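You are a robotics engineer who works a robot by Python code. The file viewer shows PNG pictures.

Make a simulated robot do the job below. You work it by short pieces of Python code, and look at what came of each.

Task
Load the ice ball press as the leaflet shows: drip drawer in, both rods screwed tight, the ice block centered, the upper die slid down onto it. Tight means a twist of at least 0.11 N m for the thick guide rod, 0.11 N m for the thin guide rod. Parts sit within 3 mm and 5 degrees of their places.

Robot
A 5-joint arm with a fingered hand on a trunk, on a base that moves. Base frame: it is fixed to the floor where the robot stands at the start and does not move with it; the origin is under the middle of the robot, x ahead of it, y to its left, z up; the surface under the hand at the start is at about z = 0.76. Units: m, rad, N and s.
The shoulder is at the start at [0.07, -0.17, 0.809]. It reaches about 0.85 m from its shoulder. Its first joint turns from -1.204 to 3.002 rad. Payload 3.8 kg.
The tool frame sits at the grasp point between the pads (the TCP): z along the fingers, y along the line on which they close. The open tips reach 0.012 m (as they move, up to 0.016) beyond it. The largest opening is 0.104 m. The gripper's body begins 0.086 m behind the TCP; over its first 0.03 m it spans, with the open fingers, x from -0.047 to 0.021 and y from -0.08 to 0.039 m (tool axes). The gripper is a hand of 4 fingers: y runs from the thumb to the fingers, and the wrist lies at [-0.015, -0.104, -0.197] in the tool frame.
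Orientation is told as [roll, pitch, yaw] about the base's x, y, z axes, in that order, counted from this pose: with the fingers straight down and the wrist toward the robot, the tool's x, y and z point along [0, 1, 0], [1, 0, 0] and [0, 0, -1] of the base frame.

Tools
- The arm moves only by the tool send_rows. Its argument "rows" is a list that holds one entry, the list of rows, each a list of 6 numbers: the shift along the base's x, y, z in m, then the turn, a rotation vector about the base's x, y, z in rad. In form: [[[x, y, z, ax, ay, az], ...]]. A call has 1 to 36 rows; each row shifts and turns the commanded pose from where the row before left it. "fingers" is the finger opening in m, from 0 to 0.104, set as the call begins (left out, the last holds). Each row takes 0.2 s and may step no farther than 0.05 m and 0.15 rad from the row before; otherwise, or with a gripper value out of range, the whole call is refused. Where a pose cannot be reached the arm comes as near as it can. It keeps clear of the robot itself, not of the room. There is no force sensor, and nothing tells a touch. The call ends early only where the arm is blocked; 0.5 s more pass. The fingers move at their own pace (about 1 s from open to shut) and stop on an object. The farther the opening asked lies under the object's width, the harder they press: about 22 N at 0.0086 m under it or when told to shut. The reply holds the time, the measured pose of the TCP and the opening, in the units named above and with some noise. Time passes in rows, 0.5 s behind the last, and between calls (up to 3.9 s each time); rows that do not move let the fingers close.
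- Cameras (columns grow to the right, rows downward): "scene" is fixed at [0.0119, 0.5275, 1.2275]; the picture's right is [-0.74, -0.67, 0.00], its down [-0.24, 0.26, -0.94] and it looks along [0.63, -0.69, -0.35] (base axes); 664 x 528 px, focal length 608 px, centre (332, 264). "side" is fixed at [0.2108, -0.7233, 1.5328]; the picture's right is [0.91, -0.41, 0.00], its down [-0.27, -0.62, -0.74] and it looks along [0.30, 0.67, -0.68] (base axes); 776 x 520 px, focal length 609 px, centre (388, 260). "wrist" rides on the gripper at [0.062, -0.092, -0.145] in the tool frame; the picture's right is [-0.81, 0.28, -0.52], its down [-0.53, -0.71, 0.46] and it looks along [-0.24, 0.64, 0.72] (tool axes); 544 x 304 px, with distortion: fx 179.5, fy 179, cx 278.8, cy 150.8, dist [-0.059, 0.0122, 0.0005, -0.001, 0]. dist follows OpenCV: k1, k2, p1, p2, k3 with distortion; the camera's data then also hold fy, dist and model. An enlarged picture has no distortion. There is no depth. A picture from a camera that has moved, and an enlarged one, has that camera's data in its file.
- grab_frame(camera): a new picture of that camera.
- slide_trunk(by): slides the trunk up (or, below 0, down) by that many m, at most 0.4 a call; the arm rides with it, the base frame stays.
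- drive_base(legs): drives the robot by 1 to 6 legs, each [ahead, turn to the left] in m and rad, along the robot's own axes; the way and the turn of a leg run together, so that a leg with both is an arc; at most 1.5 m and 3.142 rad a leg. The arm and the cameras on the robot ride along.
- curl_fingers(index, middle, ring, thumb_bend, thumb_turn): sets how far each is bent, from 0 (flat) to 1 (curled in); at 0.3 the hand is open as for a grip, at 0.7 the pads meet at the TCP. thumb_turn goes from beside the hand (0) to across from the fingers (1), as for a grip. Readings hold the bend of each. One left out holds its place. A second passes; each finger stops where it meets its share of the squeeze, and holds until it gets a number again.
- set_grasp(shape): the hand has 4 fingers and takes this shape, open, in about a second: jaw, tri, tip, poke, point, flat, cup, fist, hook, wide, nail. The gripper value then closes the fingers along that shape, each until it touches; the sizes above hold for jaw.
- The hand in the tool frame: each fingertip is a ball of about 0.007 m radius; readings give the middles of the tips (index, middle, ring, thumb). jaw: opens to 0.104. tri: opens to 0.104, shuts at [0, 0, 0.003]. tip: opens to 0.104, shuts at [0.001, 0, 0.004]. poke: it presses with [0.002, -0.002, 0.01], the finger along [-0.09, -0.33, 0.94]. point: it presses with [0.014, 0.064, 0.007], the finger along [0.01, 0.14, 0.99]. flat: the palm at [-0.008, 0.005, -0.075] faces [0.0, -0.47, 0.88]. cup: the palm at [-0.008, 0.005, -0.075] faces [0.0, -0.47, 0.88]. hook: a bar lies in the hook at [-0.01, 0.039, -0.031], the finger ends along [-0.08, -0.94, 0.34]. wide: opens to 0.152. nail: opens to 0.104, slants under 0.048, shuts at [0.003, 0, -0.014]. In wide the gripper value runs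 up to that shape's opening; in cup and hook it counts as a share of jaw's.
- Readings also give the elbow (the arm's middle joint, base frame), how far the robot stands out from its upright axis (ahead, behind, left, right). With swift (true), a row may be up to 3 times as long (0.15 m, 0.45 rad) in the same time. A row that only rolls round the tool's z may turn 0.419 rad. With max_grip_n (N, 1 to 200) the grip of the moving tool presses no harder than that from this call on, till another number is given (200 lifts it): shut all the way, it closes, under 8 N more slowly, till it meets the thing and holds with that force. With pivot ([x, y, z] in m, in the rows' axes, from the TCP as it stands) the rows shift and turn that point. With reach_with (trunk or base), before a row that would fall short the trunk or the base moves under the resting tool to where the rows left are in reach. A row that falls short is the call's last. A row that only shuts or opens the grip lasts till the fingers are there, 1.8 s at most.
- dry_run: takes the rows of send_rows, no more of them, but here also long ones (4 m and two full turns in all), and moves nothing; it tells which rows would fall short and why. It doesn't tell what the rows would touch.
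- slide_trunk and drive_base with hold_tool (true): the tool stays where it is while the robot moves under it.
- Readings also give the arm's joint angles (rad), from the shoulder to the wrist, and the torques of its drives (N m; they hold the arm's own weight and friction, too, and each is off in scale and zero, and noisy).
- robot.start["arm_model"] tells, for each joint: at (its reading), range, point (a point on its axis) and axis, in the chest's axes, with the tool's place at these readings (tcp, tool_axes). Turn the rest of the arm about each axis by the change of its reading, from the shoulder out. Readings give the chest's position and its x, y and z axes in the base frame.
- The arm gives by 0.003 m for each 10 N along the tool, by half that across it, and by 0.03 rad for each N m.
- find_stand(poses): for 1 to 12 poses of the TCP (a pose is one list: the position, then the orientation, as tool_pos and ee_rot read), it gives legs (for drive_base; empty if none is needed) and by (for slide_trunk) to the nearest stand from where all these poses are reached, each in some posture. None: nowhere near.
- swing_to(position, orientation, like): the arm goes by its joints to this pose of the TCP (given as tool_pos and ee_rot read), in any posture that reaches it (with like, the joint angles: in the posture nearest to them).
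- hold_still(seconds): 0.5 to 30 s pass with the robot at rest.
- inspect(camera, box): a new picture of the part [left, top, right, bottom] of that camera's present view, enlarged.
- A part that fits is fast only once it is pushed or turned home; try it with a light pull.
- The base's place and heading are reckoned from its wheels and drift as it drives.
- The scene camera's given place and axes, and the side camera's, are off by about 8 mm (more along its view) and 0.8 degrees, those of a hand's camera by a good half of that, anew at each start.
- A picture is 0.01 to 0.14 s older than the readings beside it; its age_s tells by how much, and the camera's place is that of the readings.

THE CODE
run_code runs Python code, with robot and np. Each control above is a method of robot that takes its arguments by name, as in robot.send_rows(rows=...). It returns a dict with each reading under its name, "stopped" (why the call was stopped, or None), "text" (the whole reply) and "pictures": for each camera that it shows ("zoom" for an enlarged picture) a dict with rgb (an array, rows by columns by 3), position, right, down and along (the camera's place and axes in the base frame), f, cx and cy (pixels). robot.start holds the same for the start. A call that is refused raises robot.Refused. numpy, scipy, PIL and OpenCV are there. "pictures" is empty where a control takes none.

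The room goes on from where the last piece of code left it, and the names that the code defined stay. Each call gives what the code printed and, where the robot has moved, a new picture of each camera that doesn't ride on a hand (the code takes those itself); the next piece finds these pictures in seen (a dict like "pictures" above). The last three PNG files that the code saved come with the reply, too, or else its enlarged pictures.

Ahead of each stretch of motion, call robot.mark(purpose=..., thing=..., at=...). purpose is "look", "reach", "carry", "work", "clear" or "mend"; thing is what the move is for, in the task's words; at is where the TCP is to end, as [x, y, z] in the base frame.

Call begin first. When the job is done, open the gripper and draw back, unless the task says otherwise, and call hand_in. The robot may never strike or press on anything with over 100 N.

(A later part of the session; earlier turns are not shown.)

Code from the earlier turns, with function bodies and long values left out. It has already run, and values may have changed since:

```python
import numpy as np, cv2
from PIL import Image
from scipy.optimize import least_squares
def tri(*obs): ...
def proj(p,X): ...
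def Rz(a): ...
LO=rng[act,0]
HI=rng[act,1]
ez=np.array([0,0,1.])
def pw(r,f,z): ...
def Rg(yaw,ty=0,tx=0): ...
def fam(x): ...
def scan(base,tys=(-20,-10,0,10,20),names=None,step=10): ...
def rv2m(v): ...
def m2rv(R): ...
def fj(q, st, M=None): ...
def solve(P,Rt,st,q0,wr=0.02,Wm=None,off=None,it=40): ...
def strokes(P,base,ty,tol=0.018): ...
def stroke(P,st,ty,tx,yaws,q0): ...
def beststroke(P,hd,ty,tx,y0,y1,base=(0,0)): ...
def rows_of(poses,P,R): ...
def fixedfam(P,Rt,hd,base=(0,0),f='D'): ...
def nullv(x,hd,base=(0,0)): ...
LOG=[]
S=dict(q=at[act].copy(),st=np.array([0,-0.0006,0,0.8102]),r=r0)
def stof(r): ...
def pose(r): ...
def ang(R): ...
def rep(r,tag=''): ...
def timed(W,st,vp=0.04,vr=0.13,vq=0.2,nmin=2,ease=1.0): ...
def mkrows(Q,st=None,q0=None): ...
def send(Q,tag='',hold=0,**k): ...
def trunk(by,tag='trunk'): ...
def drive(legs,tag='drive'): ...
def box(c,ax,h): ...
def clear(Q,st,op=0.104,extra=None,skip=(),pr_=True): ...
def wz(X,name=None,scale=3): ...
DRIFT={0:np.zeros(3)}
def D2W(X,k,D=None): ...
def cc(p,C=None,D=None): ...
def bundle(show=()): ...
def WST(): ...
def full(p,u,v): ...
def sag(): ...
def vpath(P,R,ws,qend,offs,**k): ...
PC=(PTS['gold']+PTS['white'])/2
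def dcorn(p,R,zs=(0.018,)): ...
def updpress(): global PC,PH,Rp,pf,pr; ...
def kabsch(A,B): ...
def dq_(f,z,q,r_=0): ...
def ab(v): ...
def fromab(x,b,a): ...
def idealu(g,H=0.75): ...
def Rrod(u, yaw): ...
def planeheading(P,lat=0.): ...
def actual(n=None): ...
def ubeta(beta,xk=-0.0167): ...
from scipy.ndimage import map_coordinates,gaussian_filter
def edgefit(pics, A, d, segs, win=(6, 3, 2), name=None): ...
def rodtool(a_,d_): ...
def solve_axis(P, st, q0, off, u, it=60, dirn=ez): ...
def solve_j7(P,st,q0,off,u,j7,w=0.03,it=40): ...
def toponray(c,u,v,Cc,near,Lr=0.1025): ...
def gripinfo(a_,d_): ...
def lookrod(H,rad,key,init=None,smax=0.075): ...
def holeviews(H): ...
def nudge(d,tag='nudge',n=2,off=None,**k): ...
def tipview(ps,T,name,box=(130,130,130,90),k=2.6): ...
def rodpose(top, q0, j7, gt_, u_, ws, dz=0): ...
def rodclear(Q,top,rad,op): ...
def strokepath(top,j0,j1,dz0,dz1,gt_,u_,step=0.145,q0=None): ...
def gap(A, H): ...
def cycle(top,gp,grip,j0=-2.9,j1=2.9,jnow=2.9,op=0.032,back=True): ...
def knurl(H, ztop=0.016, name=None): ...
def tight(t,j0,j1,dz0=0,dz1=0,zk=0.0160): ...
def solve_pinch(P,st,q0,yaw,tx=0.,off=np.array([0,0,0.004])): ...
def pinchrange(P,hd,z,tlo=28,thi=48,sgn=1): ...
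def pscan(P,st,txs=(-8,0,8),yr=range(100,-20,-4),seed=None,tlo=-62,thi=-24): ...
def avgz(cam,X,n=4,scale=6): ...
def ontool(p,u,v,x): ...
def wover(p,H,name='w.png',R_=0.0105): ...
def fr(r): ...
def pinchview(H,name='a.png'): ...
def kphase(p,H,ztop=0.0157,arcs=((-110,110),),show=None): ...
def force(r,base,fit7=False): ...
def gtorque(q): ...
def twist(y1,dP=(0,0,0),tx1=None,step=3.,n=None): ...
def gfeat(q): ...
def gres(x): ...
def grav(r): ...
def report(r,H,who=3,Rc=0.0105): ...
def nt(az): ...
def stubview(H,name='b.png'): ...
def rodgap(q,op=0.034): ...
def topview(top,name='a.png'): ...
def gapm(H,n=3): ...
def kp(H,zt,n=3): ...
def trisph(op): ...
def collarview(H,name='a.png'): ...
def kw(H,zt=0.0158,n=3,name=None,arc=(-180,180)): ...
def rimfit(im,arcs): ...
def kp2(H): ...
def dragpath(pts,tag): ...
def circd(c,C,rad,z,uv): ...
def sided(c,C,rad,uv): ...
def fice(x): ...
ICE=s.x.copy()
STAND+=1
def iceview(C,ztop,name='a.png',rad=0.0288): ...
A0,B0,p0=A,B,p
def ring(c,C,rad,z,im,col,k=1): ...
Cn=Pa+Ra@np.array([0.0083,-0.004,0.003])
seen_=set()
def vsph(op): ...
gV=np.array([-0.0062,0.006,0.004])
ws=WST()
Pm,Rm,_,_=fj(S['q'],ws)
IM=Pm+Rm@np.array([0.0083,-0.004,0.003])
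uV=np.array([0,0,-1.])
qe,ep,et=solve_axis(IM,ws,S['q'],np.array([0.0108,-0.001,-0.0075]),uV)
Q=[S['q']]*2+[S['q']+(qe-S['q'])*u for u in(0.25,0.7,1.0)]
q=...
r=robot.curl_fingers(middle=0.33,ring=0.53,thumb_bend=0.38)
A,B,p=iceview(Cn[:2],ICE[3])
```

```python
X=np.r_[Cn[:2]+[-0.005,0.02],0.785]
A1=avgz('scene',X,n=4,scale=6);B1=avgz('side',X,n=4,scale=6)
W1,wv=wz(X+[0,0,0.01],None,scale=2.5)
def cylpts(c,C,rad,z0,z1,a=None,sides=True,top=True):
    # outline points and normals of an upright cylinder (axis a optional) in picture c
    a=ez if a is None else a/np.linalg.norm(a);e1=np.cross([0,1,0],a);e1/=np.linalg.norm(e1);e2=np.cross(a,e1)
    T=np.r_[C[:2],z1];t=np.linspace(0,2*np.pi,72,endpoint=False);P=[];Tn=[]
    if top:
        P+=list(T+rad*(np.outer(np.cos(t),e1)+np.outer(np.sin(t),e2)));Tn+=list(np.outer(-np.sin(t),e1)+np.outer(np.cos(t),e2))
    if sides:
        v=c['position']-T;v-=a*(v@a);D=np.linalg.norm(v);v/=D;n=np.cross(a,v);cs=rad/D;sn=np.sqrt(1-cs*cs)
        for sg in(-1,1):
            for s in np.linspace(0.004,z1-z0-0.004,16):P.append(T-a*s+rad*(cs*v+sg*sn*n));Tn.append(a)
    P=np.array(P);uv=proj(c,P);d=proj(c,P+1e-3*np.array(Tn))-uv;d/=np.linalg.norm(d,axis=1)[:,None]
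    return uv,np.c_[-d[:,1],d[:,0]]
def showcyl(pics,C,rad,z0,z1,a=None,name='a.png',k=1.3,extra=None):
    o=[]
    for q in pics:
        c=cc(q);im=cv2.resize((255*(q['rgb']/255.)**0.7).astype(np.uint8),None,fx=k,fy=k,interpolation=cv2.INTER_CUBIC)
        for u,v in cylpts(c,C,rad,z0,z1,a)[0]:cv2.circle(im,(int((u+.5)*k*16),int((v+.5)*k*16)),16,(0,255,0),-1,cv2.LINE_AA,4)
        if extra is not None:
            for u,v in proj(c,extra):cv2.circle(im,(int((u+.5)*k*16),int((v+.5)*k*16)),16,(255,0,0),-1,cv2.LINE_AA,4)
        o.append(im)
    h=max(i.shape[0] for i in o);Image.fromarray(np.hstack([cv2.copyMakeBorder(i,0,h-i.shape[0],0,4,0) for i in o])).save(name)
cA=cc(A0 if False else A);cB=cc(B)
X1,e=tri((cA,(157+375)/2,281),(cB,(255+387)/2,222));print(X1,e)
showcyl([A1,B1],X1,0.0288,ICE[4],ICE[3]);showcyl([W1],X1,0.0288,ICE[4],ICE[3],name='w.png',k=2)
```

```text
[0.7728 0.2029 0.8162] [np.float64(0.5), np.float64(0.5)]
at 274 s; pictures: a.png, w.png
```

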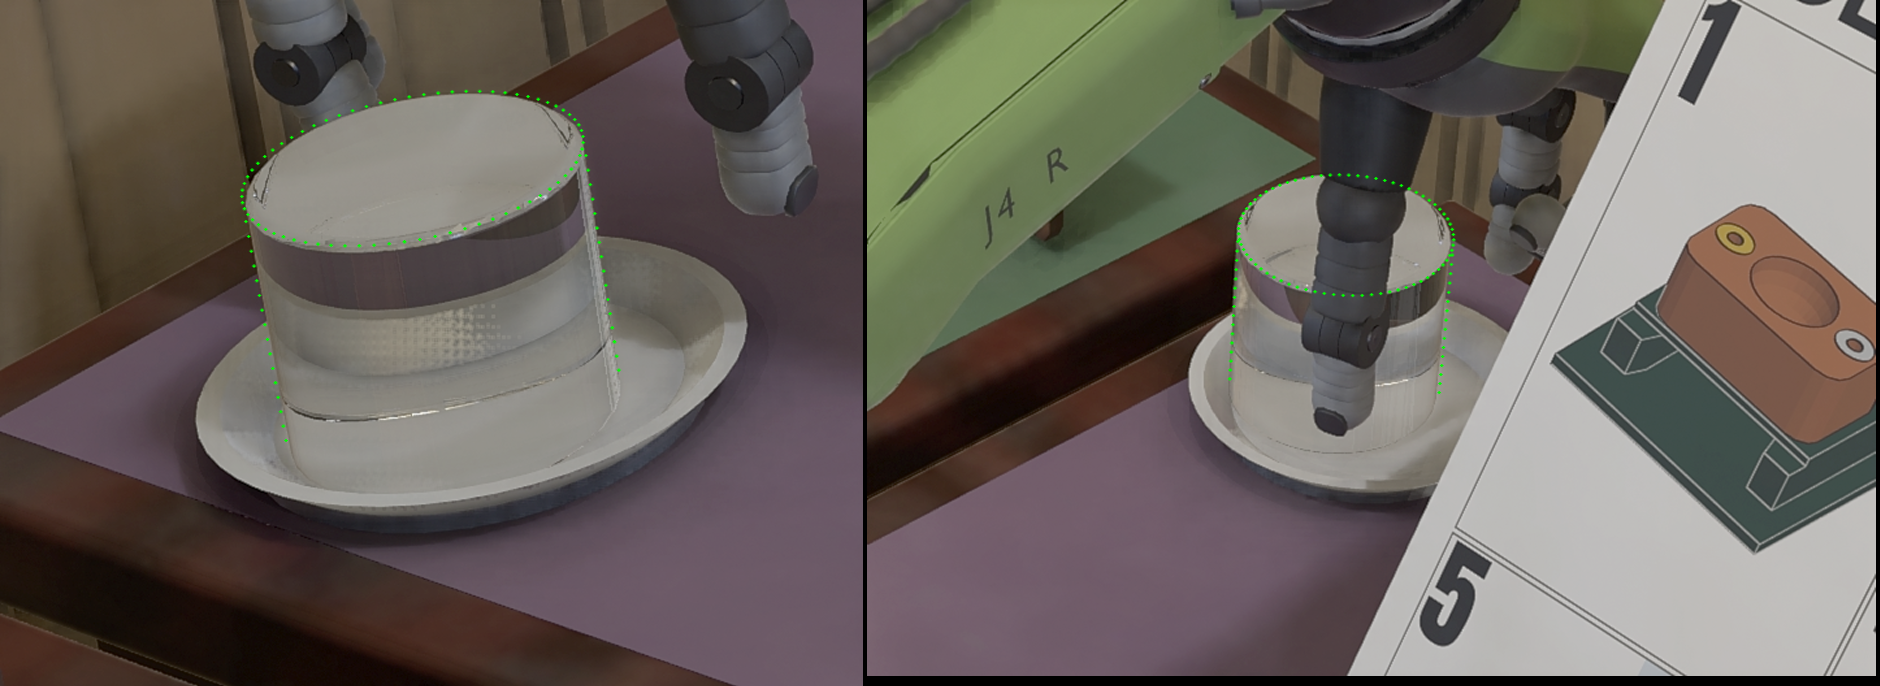

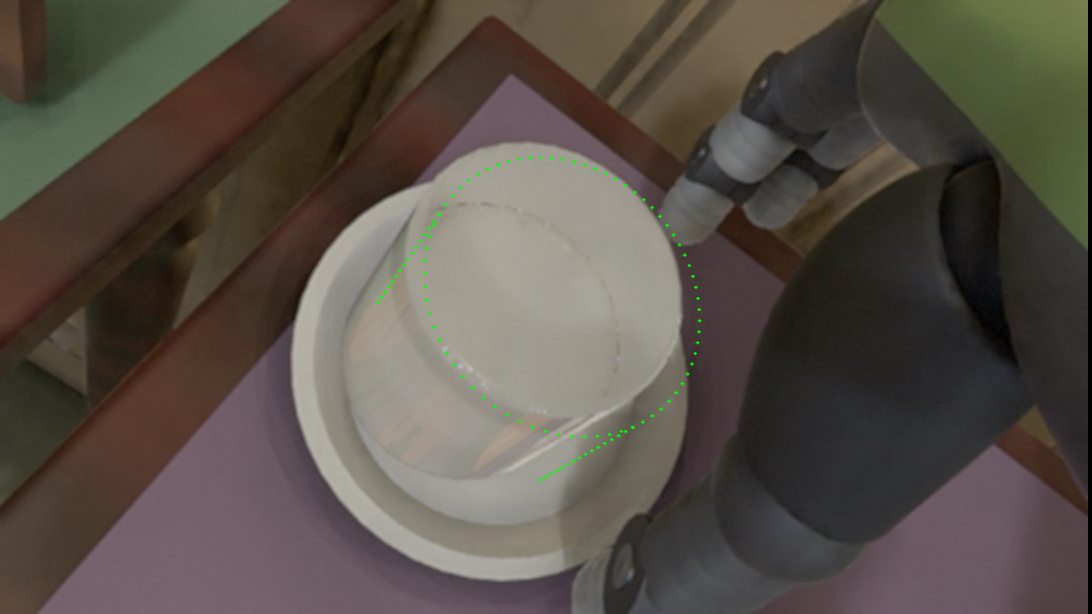

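```python
def cylfit(pics,C,rad,z0,z1,tilt=False,fitz=False,wins=(8,4,2.5),a0=None,cams=None,thr=0.35):
    cs=cams or [cc(p) for p in pics];ims=[gaussian_filter(np.sqrt(p['rgb'].astype(float)),(0.8,0.8,0)) for p in pics]
    x=np.array([C[0],C[1],z1,0,0.]) if a0 is None else np.array([C[0],C[1],z1,a0[0]/a0[2],a0[1]/a0[2]]);free=np.array([1,1,fitz,tilt,tilt],bool);H=z1-z0
    f_=lambda x,c:cylpts(c,x[:2],rad,x[2]-H,x[2],np.array([x[3],x[4],1]))
    for wn in wins:
        M=[]
        for c,im in zip(cs,ims):
            uv,nn=f_(x,c);o=np.arange(-wn-1,wn+1.01,0.25);idx=[];pt=[]
            for i,(a,n) in enumerate(zip(uv,nn)):
                pts=a+np.outer(o,n)
                if pts.min()<2 or pts[:,0].max()>im.shape[1]-3 or pts[:,1].max()>im.shape[0]-3:continue
                pr_=np.stack([map_coordinates(im[...,k],[pts[:,1],pts[:,0]],order=1) for k in range(3)],1)
                gr=np.linalg.norm(pr_[8:]-pr_[:-8],axis=1);j=gr.argmax()
                if gr[j]>thr and 0<j<len(gr)-1:idx.append(i);pt.append(pts[j+4])
            M.append((np.array(idx),np.array(pt)))
        def f(y):
            xx=x.copy();xx[free]=y;out=[]
            for c,(idx,pt) in zip(cs,M):
                uv,nn=f_(xx,c);out.append(((uv[idx]-pt)*nn[idx]).sum(1))
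            return np.concatenate(out)
        s=least_squares(f,x[free],loss='cauchy',f_scale=0.8,x_scale=np.array([1e-3,1e-3,1e-3,2e-2,2e-2])[free],max_nfev=15);x[free]=s.x
    print('  cyl n',[len(m[0]) for m in M],'med',np.median(np.abs(s.fun)).round(2),'top',x[:3].round(4),'tilt',np.degrees(x[3:]).round(1))
    return x
def toolof(wv):
    # pose of the tool that goes with this wrist picture (base readings -> world)
    B=np.array([wv['right'],wv['down'],wv['along']],float).T;U,_,Vt=np.linalg.svd(B);B=U@Vt
    R=B@MNT[1].T;P=np.array(wv['position'])-R@MNT[0];return D2W(P,STAND),Rz(DRIFT[STAND][2])@R
U,_,Vt=np.linalg.svd(np.array([[-0.81,0.28,-0.52],[-0.53,-0.71,0.46],[-0.24,0.64,0.72]]).T);MNT=(np.array([0.062,-0.092,-0.145]),U@Vt)
print(W1.get('stand'),W1['position'],wv['position'],toolof(wv)[0],ang(toolof(wv)[1]),actual()[0])
xs=cylfit([A1,B1],X1,0.0284,ICE[4],0.8165,fitz=True)
xw=cylfit([W1],X1+[-0.002,0.004,0],0.0284,ICE[4],xs[2],wins=(10,5,2.5))
xw2=cylfit([W1],xw,0.0284,ICE[4],xs[2],fitz=True,wins=(4,2.5))
Pa,Ra=actual();print('fixed',1000*Ra.T@(xs[:3]-Pa),'wrist',1000*Ra.T@(xw[:3]-Pa),1000*Ra.T@(xw2[:3]-Pa))
showcyl([W1],xw,0.0284,ICE[4],xw[2],name='w.png',k=2,extra=Pa+np.array(S['r']['fingertips'])@Ra.T)
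```

```text
None [0.68   0.198  0.9536] [0.68   0.198  0.9536] [0.7889 0.1712 0.8084] [22.58  0.25 -0.07] [0.7896 0.1726 0.8081]
  cyl n [86, 82] med 0.74 top [0.7722 0.203  0.8162] tilt [0. 0.]
  cyl n [90] med 0.54 top [0.7726 0.2081 0.8162] tilt [0. 0.]
  cyl n [98] med 0.27 top [0.7712 0.2074 0.8186] tilt [0. 0.]
fixed [34.8207 -4.1975 -7.9482] wrist [39.3109 -1.8966 -7.9211] [ 39.2852  -3.4312 -10.3459]
at 274 s; pictures: w.png
```

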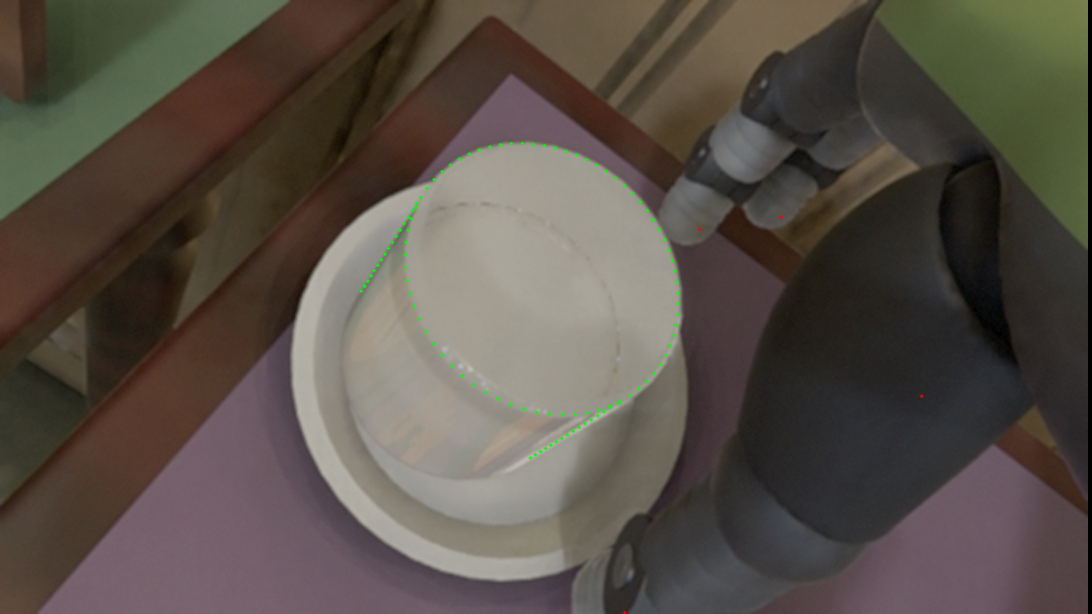

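```python
RI=0.0284
def icetool(g,tilt=False,fitz=False,name='w.png',wins=(8,4,2.5),a=None):
    # g: guess of the ice's top centre in the tool frame; gives the fitted one from the wrist camera alone
    wv=robot.grab_frame(camera='wrist')['pictures']['wrist'];Pa,Ra=toolof(wv);X=Pa+Ra@np.array(g)
    ps=[wz(X-[0,0,0.012],None,scale=2.5) for _ in range(2)];p,wv=ps[-1];p=dict(p);p['rgb']=np.mean([q[0]['rgb'].astype(float) for q in ps],0).astype(np.uint8);p['stand']=STAND
    Pa,Ra=toolof(wv);X=Pa+Ra@np.array(g)
    x=cylfit([p],X,RI,X[2]-0.052,X[2],tilt=tilt,fitz=fitz,wins=wins,a0=a)
    gt=Ra.T@(x[:3]-Pa);print('  ice top in tool (wrist)',(1000*gt).round(1),'world',x[:3].round(4))
    showcyl([p],x,RI,x[2]-0.052,x[2],a=np.array([x[3],x[4],1]),name=name,k=2,extra=Pa+np.array(S['r']['fingertips'])@Ra.T)
    return gt,x,p
g,x,p=icetool([0.036,-0.004,-0.008]);g,x,p=icetool(g,fitz=True)
```

```text
cyl n [98] med 0.81 top [0.7726 0.2017 0.8166] tilt [0. 0.]
  ice top in tool (wrist) [34.5 -3.3 -8. ] world [0.7726 0.2017 0.8166]
  cyl n [98] med 0.26 top [0.7715 0.2013 0.8186] tilt [0. 0.]
  ice top in tool (wrist) [ 34.5  -4.5 -10. ] world [0.7715 0.2013 0.8186]
at 274 s; pictures: w.png
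```

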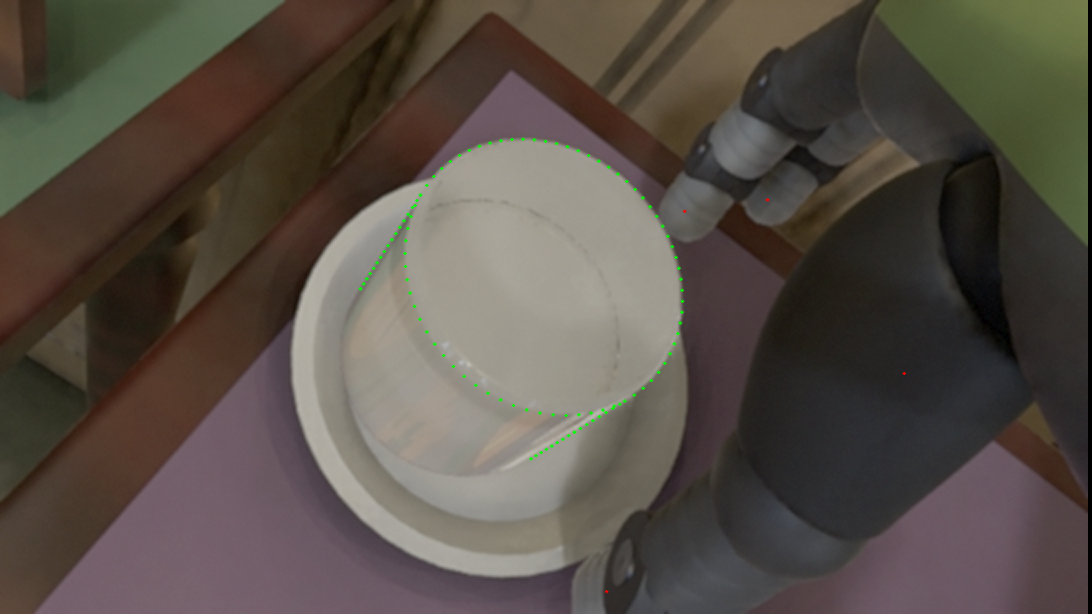

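```python
ws=WST();Pm,Rm,_,_=fj(S['q'],ws)
IM=Pm+Rm@np.array([0.0346,-0.004,-0.0085])
def gpath(gs,n,IM_=None):
    W=[S['q']];ws=WST()
    for g_ in gs:
        q,ep,et=solve_axis(IM if IM_ is None else IM_,ws,W[-1],np.array(g_)*1e-3,uV);assert np.linalg.norm(ep)<3e-4 and et<0.2,(ep,et);W.append(q)
    W=np.array(W);s=np.r_[0,np.cumsum([np.linalg.norm(fj(a,ws)[0]-fj(b,ws)[0])+1e-6 for a,b in zip(W,W[1:])])];u=np.arange(1,n+1)/n;u=u*u*(3-2*u)*0.5+0.5*u
    return np.array([[np.interp(x*s[-1],s,W[:,j]) for j in range(5)] for x in u])
Q=gpath([(22,-5.5,-8),(10,-5.5,-8)],9);clear(Q,ws,op=0.05,skip=('ice',));print(Q[-1],ang(fj(Q[-1],ws)[1]))
robot.mark(purpose='mend',thing='ice block',at=[float(x) for x in fj(Q[-1],ws)[0].round(3)])
r=send(Q,'beside');print(r['fingertips'],r['bend'])
g,x,p=icetool([0.010,-0.0055,-0.0085],fitz=True)
A1=avgz('scene',X1-[0,0,0.01],n=3,scale=6);B1=avgz('side',X1-[0,0,0.01],n=3,scale=6);xs=cylfit([A1,B1],xs,RI,0.7642,0.8162)
Pa,Ra=actual();tipview([A1,B1],Pa+np.array(r['fingertips'])@Ra.T,'a.png',box=(200,150,260,220),k=1.8);print(1000*Ra.T@(xs[:3]-Pa))
```

```text
{'table': (0.037, 0, 0), 'leaf': (0.039, 0, 22), 'thick': (0.052, 0, 24), 'wall': (0.066, 3, 6)}
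[ 1.3073 -0.026   0.4058 -1.0676 -0.0109] [25.68  0.   -0.  ]
beside t 276.1 stopped None P [0.7791 0.2032 0.8093] ang [25.56  0.52 -0.17] open 0.0711
   st [-0.0007 -0.0005  0.4207  1.057 ] dq [ 0.016 -0.    -0.039  0.026  0.013] dP [-0.1  2.7 -1.7] dR [ 0.009  0.001 -0.009] tq [21.6   0.55  7.13  0.7   0.15]
[[0.0089, 0.0362, 0.0035], [-0.0115, 0.0546, 0.0035], [-0.0263, 0.0153, -0.0126], [-0.0016, -0.0494, 0.0027]] [0.47, 0.33, 0.71, 0.37, 0.99]
  cyl n [73] med 0.53 top [0.7709 0.2014 0.8186] tilt [0. 0.]
  ice top in tool (wrist) [ 8.9 -6.  -9.1] world [0.7709 0.2014 0.8186]
  cyl n [84, 70] med 0.55 top [0.772  0.2031 0.8162] tilt [0. 0.]
scene [[184.3, 217.2], [179.6, 168.0], [345.5, 104.8], [518.5, 246.7]]
side [[441.5, 203.9], [518.2, 202.8], [493.0, 228.1], [320.7, 320.5]]
[ 8.7115 -4.0322 -6.834 ]
at 276 s; pictures: scene, side, w.png, a.png
```

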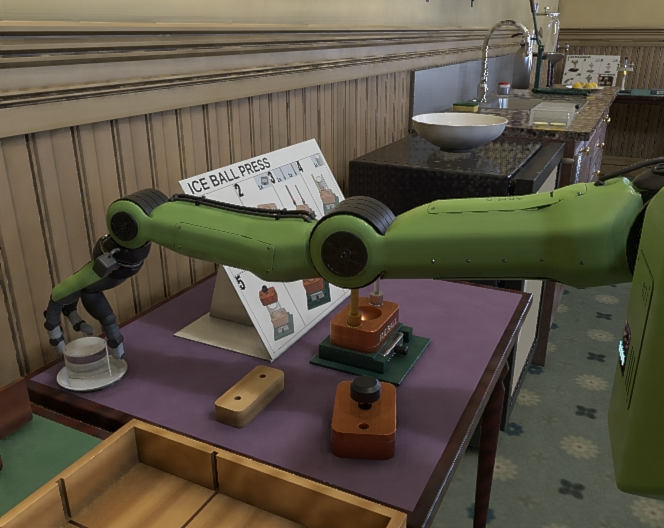

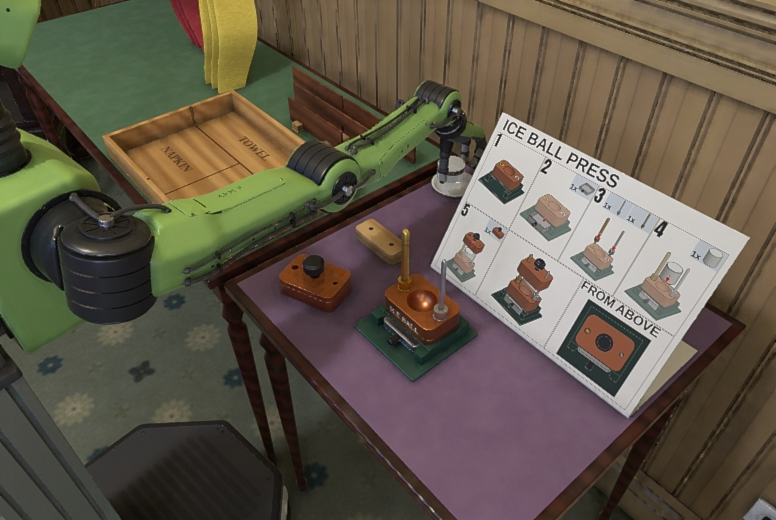

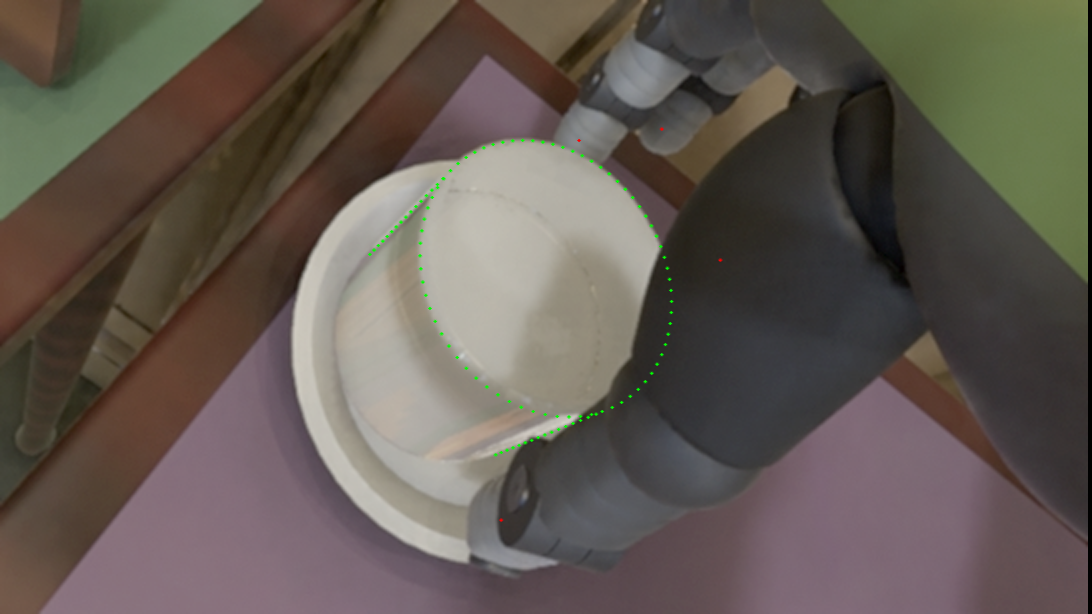

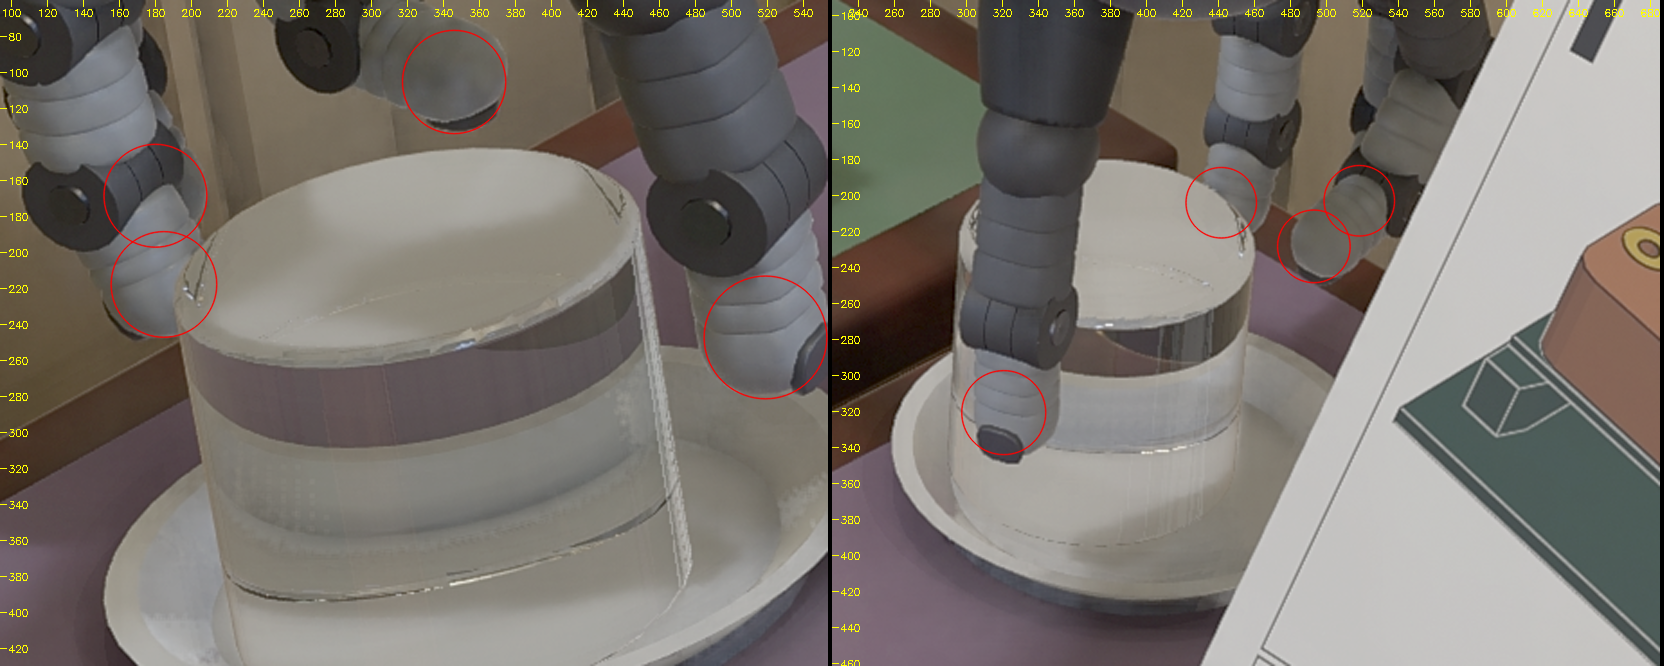

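```python
r=robot.curl_fingers(ring=0.515);rep(r,'V');print(r['fingertips'],r['bend'])
if r['bend'][2]>0.53:
    r=robot.hold_still(seconds=1.5);rep(r,'V');print(r['fingertips'],r['bend'])
```

```text
V t 277.4 stopped None P [0.779  0.2031 0.809 ] ang [25.56  0.52 -0.17] open 0.0712
   st [-0.0006 -0.0005  0.4207  1.057 ] dq [ 0.016 -0.    -0.039  0.026  0.013] dP [-0.3  2.6 -2. ] dR [ 0.009  0.001 -0.009] tq [22.19  0.58  7.1   0.68  0.13]
[[0.0089, 0.0362, 0.0035], [-0.0115, 0.0546, 0.0035], [-0.0273, 0.0249, -0.0044], [-0.0016, -0.0494, 0.0027]] [0.47, 0.33, 0.59, 0.37, 0.99]
V t 278.9 stopped None P [0.7791 0.2031 0.809 ] ang [25.56  0.52 -0.17] open 0.0713
   st [-0.0006 -0.0005  0.4207  1.057 ] dq [ 0.016 -0.    -0.039  0.026  0.013] dP [-0.2  2.6 -2. ] dR [ 0.009  0.001 -0.009] tq [21.92  0.44  7.22  0.67  0.12]
[[0.0089, 0.0362, 0.0035], [-0.0115, 0.0546, 0.0035], [-0.0271, 0.0321, 0.0001], [-0.0016, -0.0494, 0.0027]] [0.47, 0.33, 0.51, 0.37, 0.99]
at 279 s; pictures: scene, side
```

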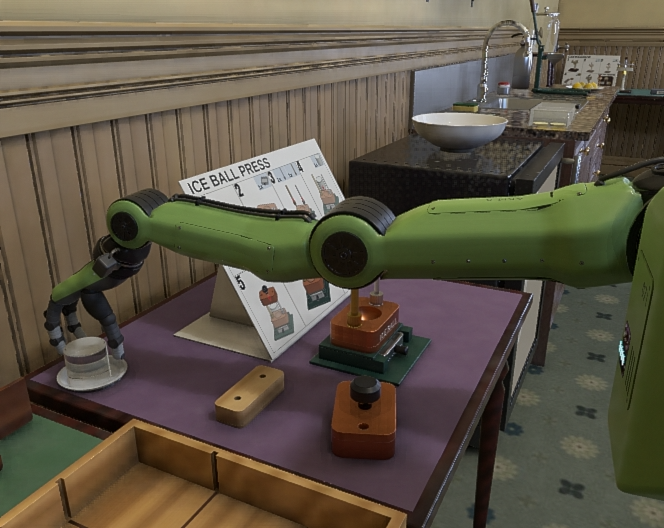

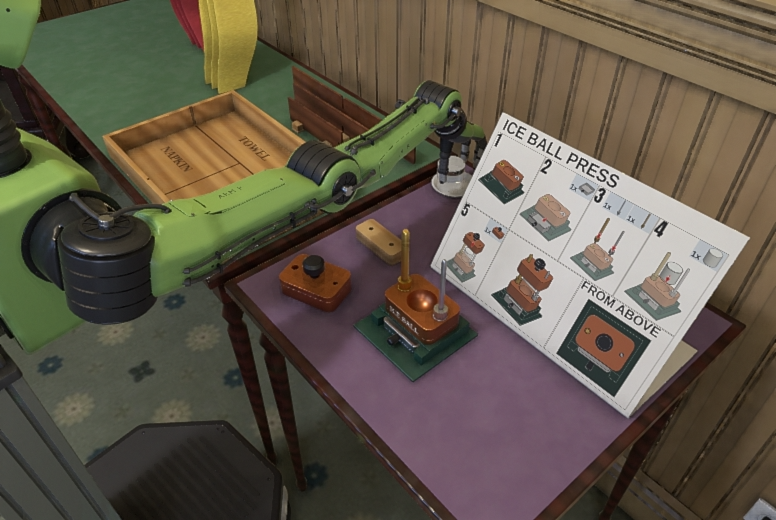

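```python
ws=WST();Pm,Rm,_,_=fj(S['q'],ws)
IM=Pm+Rm@np.array([0.0088,-0.005,-0.008])
Q=gpath([(1,-4,-8.7),(-4.5,-1,-9.3),(-5.7,2.6,-9.5)],5);clear(Q,ws,op=0.05,skip=('ice',));print(Q[-1],ang(fj(Q[-1],ws)[1]))
robot.mark(purpose='reach',thing='ice block',at=[float(x) for x in fj(Q[-1],ws)[0].round(3)])
r=send(Q,'V to ice');print(r['fingertips'],r['bend'])
def look(g0,gx=None):
    global A1,B1,xs
    g,x,p=icetool(g0,fitz=False)
    Pa,Ra=actual();X=Pa+Ra@np.array(g0)
    A1=avgz('scene',X-[0,0,0.014],n=3,scale=6);B1=avgz('side',X-[0,0,0.014],n=3,scale=6);xs=cylfit([A1,B1],X,RI,X[2]-0.052,X[2],tilt=True,fitz=True,wins=(10,5,2.5))
    print('  fixed cams, in tool',(1000*Ra.T@(xs[:3]-Pa)).round(1))
    showcyl([A1,B1],xs,RI,xs[2]-0.052,xs[2],a=np.array([xs[3],xs[4],1]),extra=Pa+np.array(S['r']['fingertips'])@Ra.T)
    return g
g=look([-0.0057,0.0026,-0.0095])
```

```text
{'table': (0.036, 4, 0), 'leaf': (0.06, 0, 22), 'thick': (0.065, 4, 24), 'die': (0.066, 4, 24), 'wall': (0.068, 0, 6)}
[ 1.2322 -0.0455  0.5632 -1.1502 -0.0248] [27.34  0.   -0.  ]
V to ice t 280.4 stopped None P [0.7672 0.2121 0.8075] ang [27.1   0.34 -0.06] open 0.0713
   st [-0.0007 -0.0005  0.4207  1.057 ] dq [ 0.009  0.    -0.022  0.016  0.013] dP [ 1.3  2.1 -2. ] dR [ 0.006  0.002 -0.01 ] tq [21.34  0.72  6.79  0.58  0.14]
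[[0.0089, 0.0362, 0.0035], [-0.0115, 0.0546, 0.0035], [-0.0271, 0.0321, 0.0001], [-0.0016, -0.0494, 0.0027]] [0.47, 0.33, 0.51, 0.37, 0.99]
  cyl n [58] med 0.7 top [0.7731 0.2018 0.8164] tilt [0. 0.]
  ice top in tool (wrist) [-6.   3.2 -9.5] world [0.7731 0.2018 0.8164]
  cyl n [97, 64] med 0.5 top [0.7726 0.2029 0.8162] tilt [-1.3  0.6]
  fixed cams, in tool [-5.   3.2 -8.7]
at 280 s; pictures: scene, side, w.png, a.png
```

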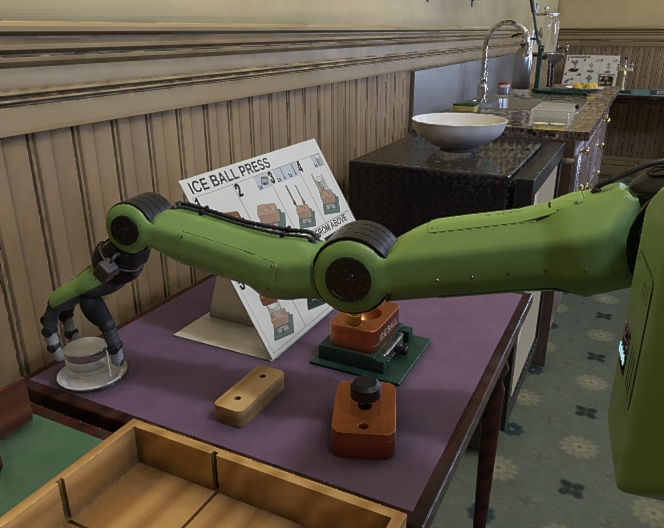

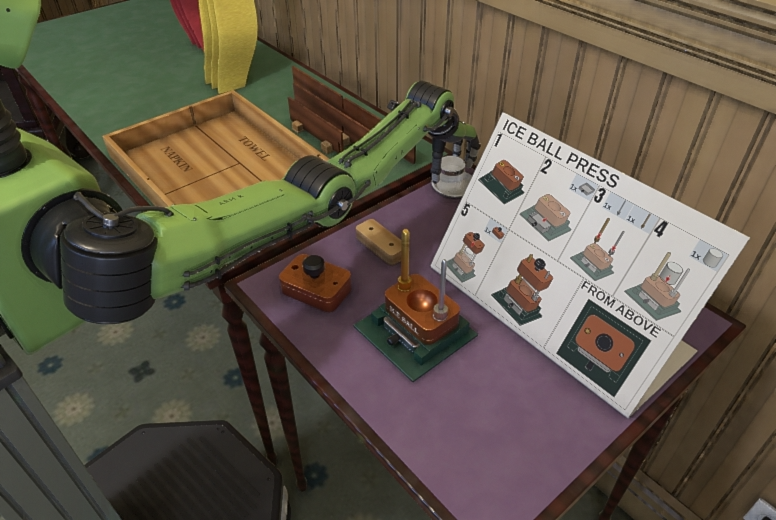

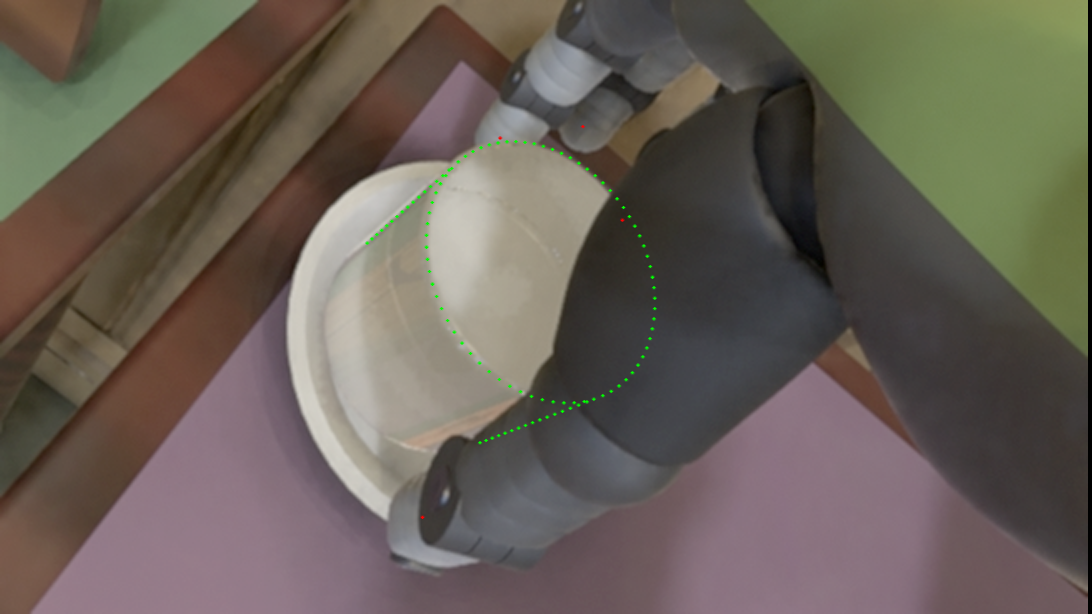

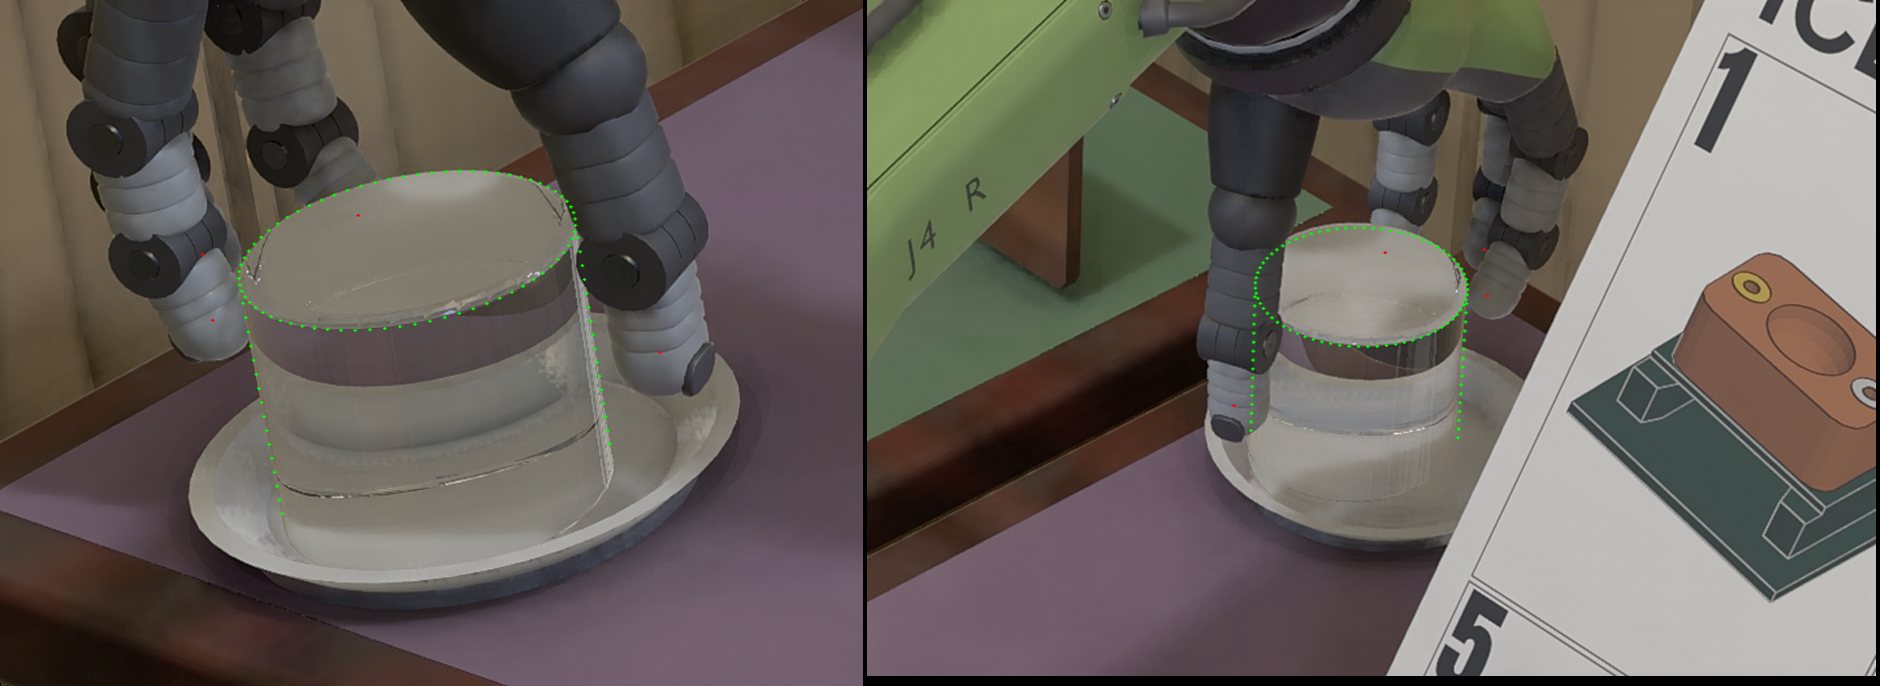

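```python
r=robot.curl_fingers(thumb_bend=0.57,thumb_turn=1.0);rep(r,'thumb');print(r['fingertips'],r['bend'])
g=look([-0.0057,0.005,-0.009])
```

```text
thumb t 281.6 stopped None P [0.7672 0.2121 0.8074] ang [27.1   0.4  -0.06] open 0.0504
   st [-0.0006 -0.0005  0.4207  1.057 ] dq [ 0.009  0.    -0.022  0.016  0.013] dP [ 1.2  2.1 -2.1] dR [ 0.007  0.002 -0.01 ] tq [21.54  0.43  7.03  0.72  0.14]
[[0.0087, 0.0375, 0.0038], [-0.0115, 0.0546, 0.0035], [-0.0278, 0.0325, -0.0004], [-0.0015, -0.027, 0.0035]] [0.46, 0.33, 0.5, 0.52, 1.0]
  cyl n [48] med 0.71 top [0.7774 0.2021 0.8159] tilt [0. 0.]
  ice top in tool (wrist) [-7.7  7.2 -9. ] world [0.7774 0.2021 0.8159]
  cyl n [81, 59] med 0.54 top [0.7778 0.2029 0.8164] tilt [-0.9  0.5]
  fixed cams, in tool [-7.3  7.8 -9. ]
at 282 s; pictures: scene, side, w.png, a.png
```

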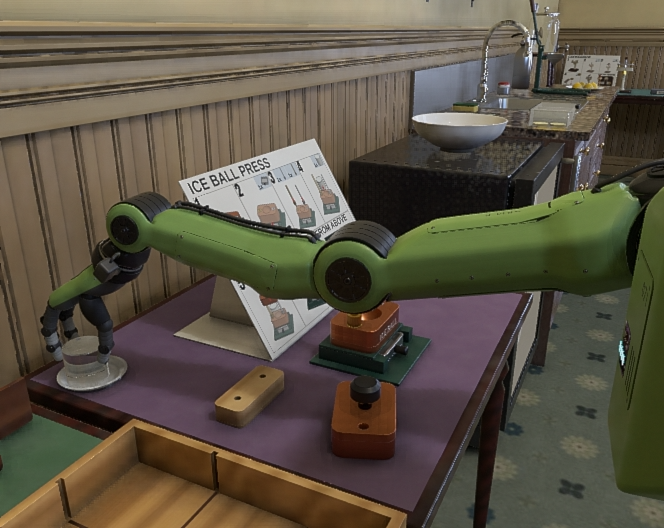

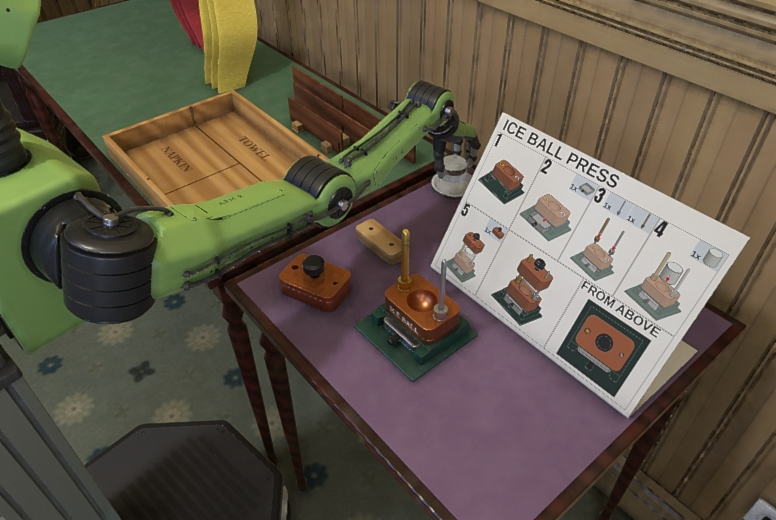

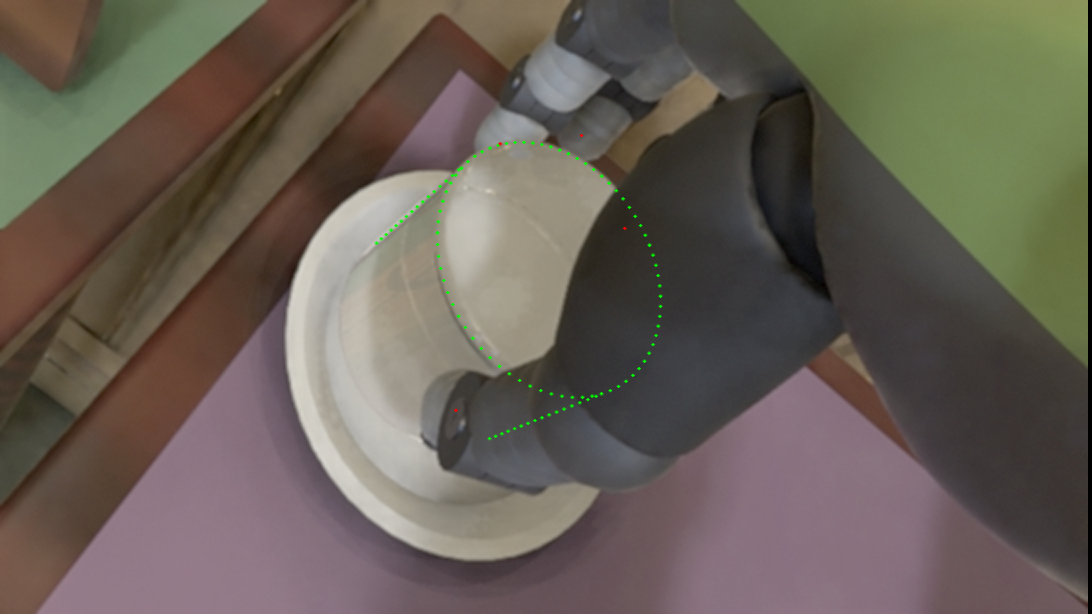

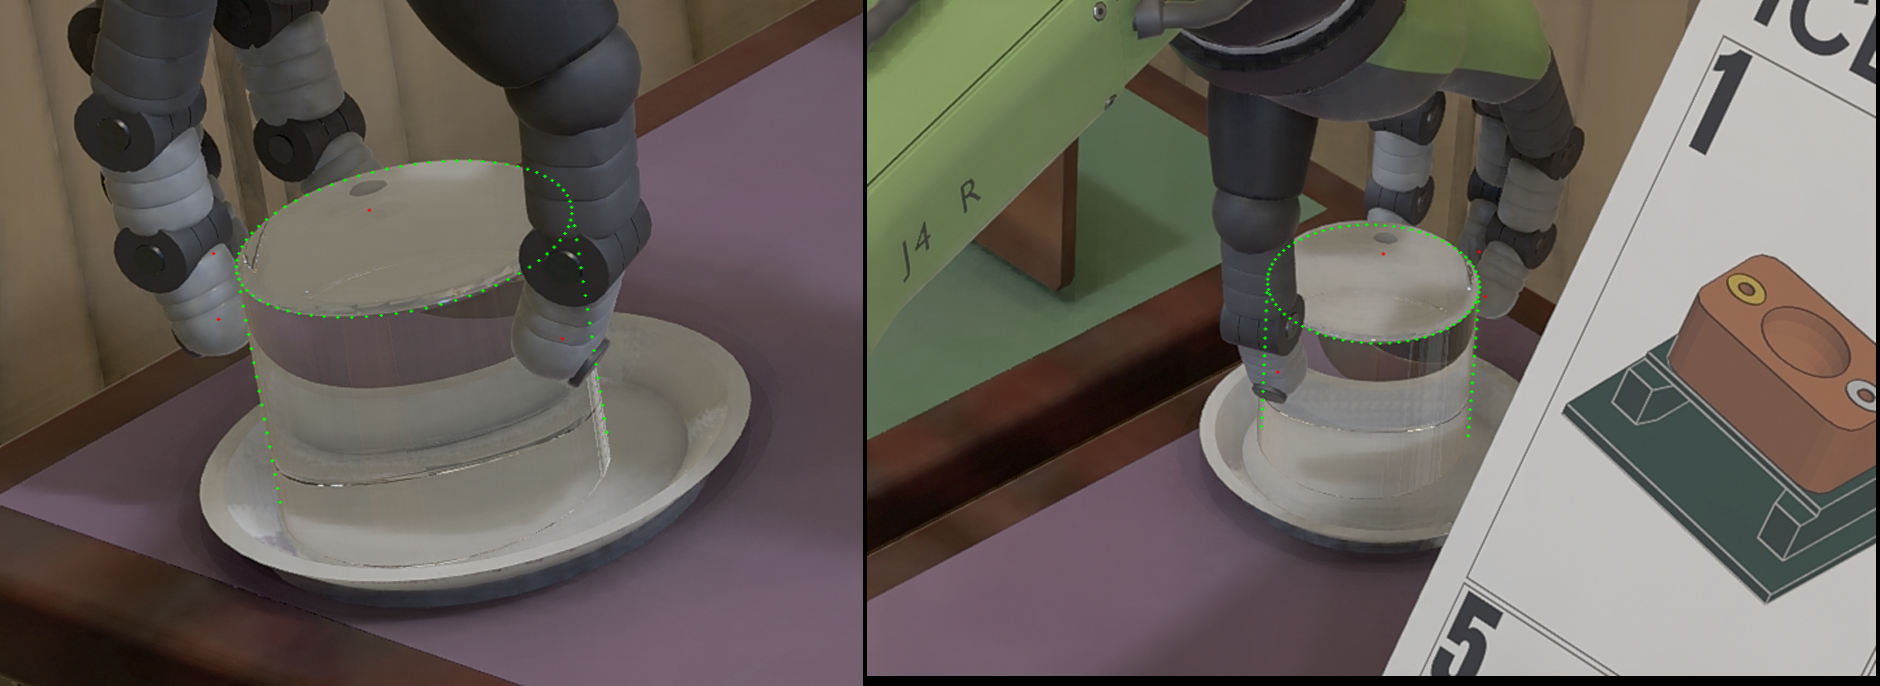

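```python
r=robot.curl_fingers(thumb_bend=0.62);rep(r,'thumb');print(r['fingertips'],r['bend'])
g=look([-0.0075,0.009,-0.009])
```

```text
thumb t 282.5 stopped None P [0.7672 0.2117 0.8077] ang [27.1   0.4  -0.06] open 0.0496
   st [-0.0007 -0.0007  0.4206  1.057 ] dq [ 0.009  0.    -0.022  0.016  0.015] dP [ 1.3  2.  -1.8] dR [ 0.007  0.002 -0.01 ] tq [21.53  0.04  6.84  0.65  0.16]
[[0.0103, 0.0396, 0.0043], [-0.0115, 0.0546, 0.0035], [-0.0268, 0.0328, 0.001], [-0.0011, -0.0238, 0.0041]] [0.45, 0.33, 0.5, 0.6, 1.0]
  cyl n [57] med 0.53 top [0.7796 0.2047 0.8161] tilt [0. 0.]
  ice top in tool (wrist) [-6.  10.4 -9. ] world [0.7796 0.2047 0.8161]
  cyl n [69, 68] med 0.64 top [0.7789 0.2045 0.818 ] tilt [ 0.5 -1.2]
  fixed cams, in tool [ -6.    9.7 -10.3]
at 283 s; pictures: scene, side, w.png, a.png
```

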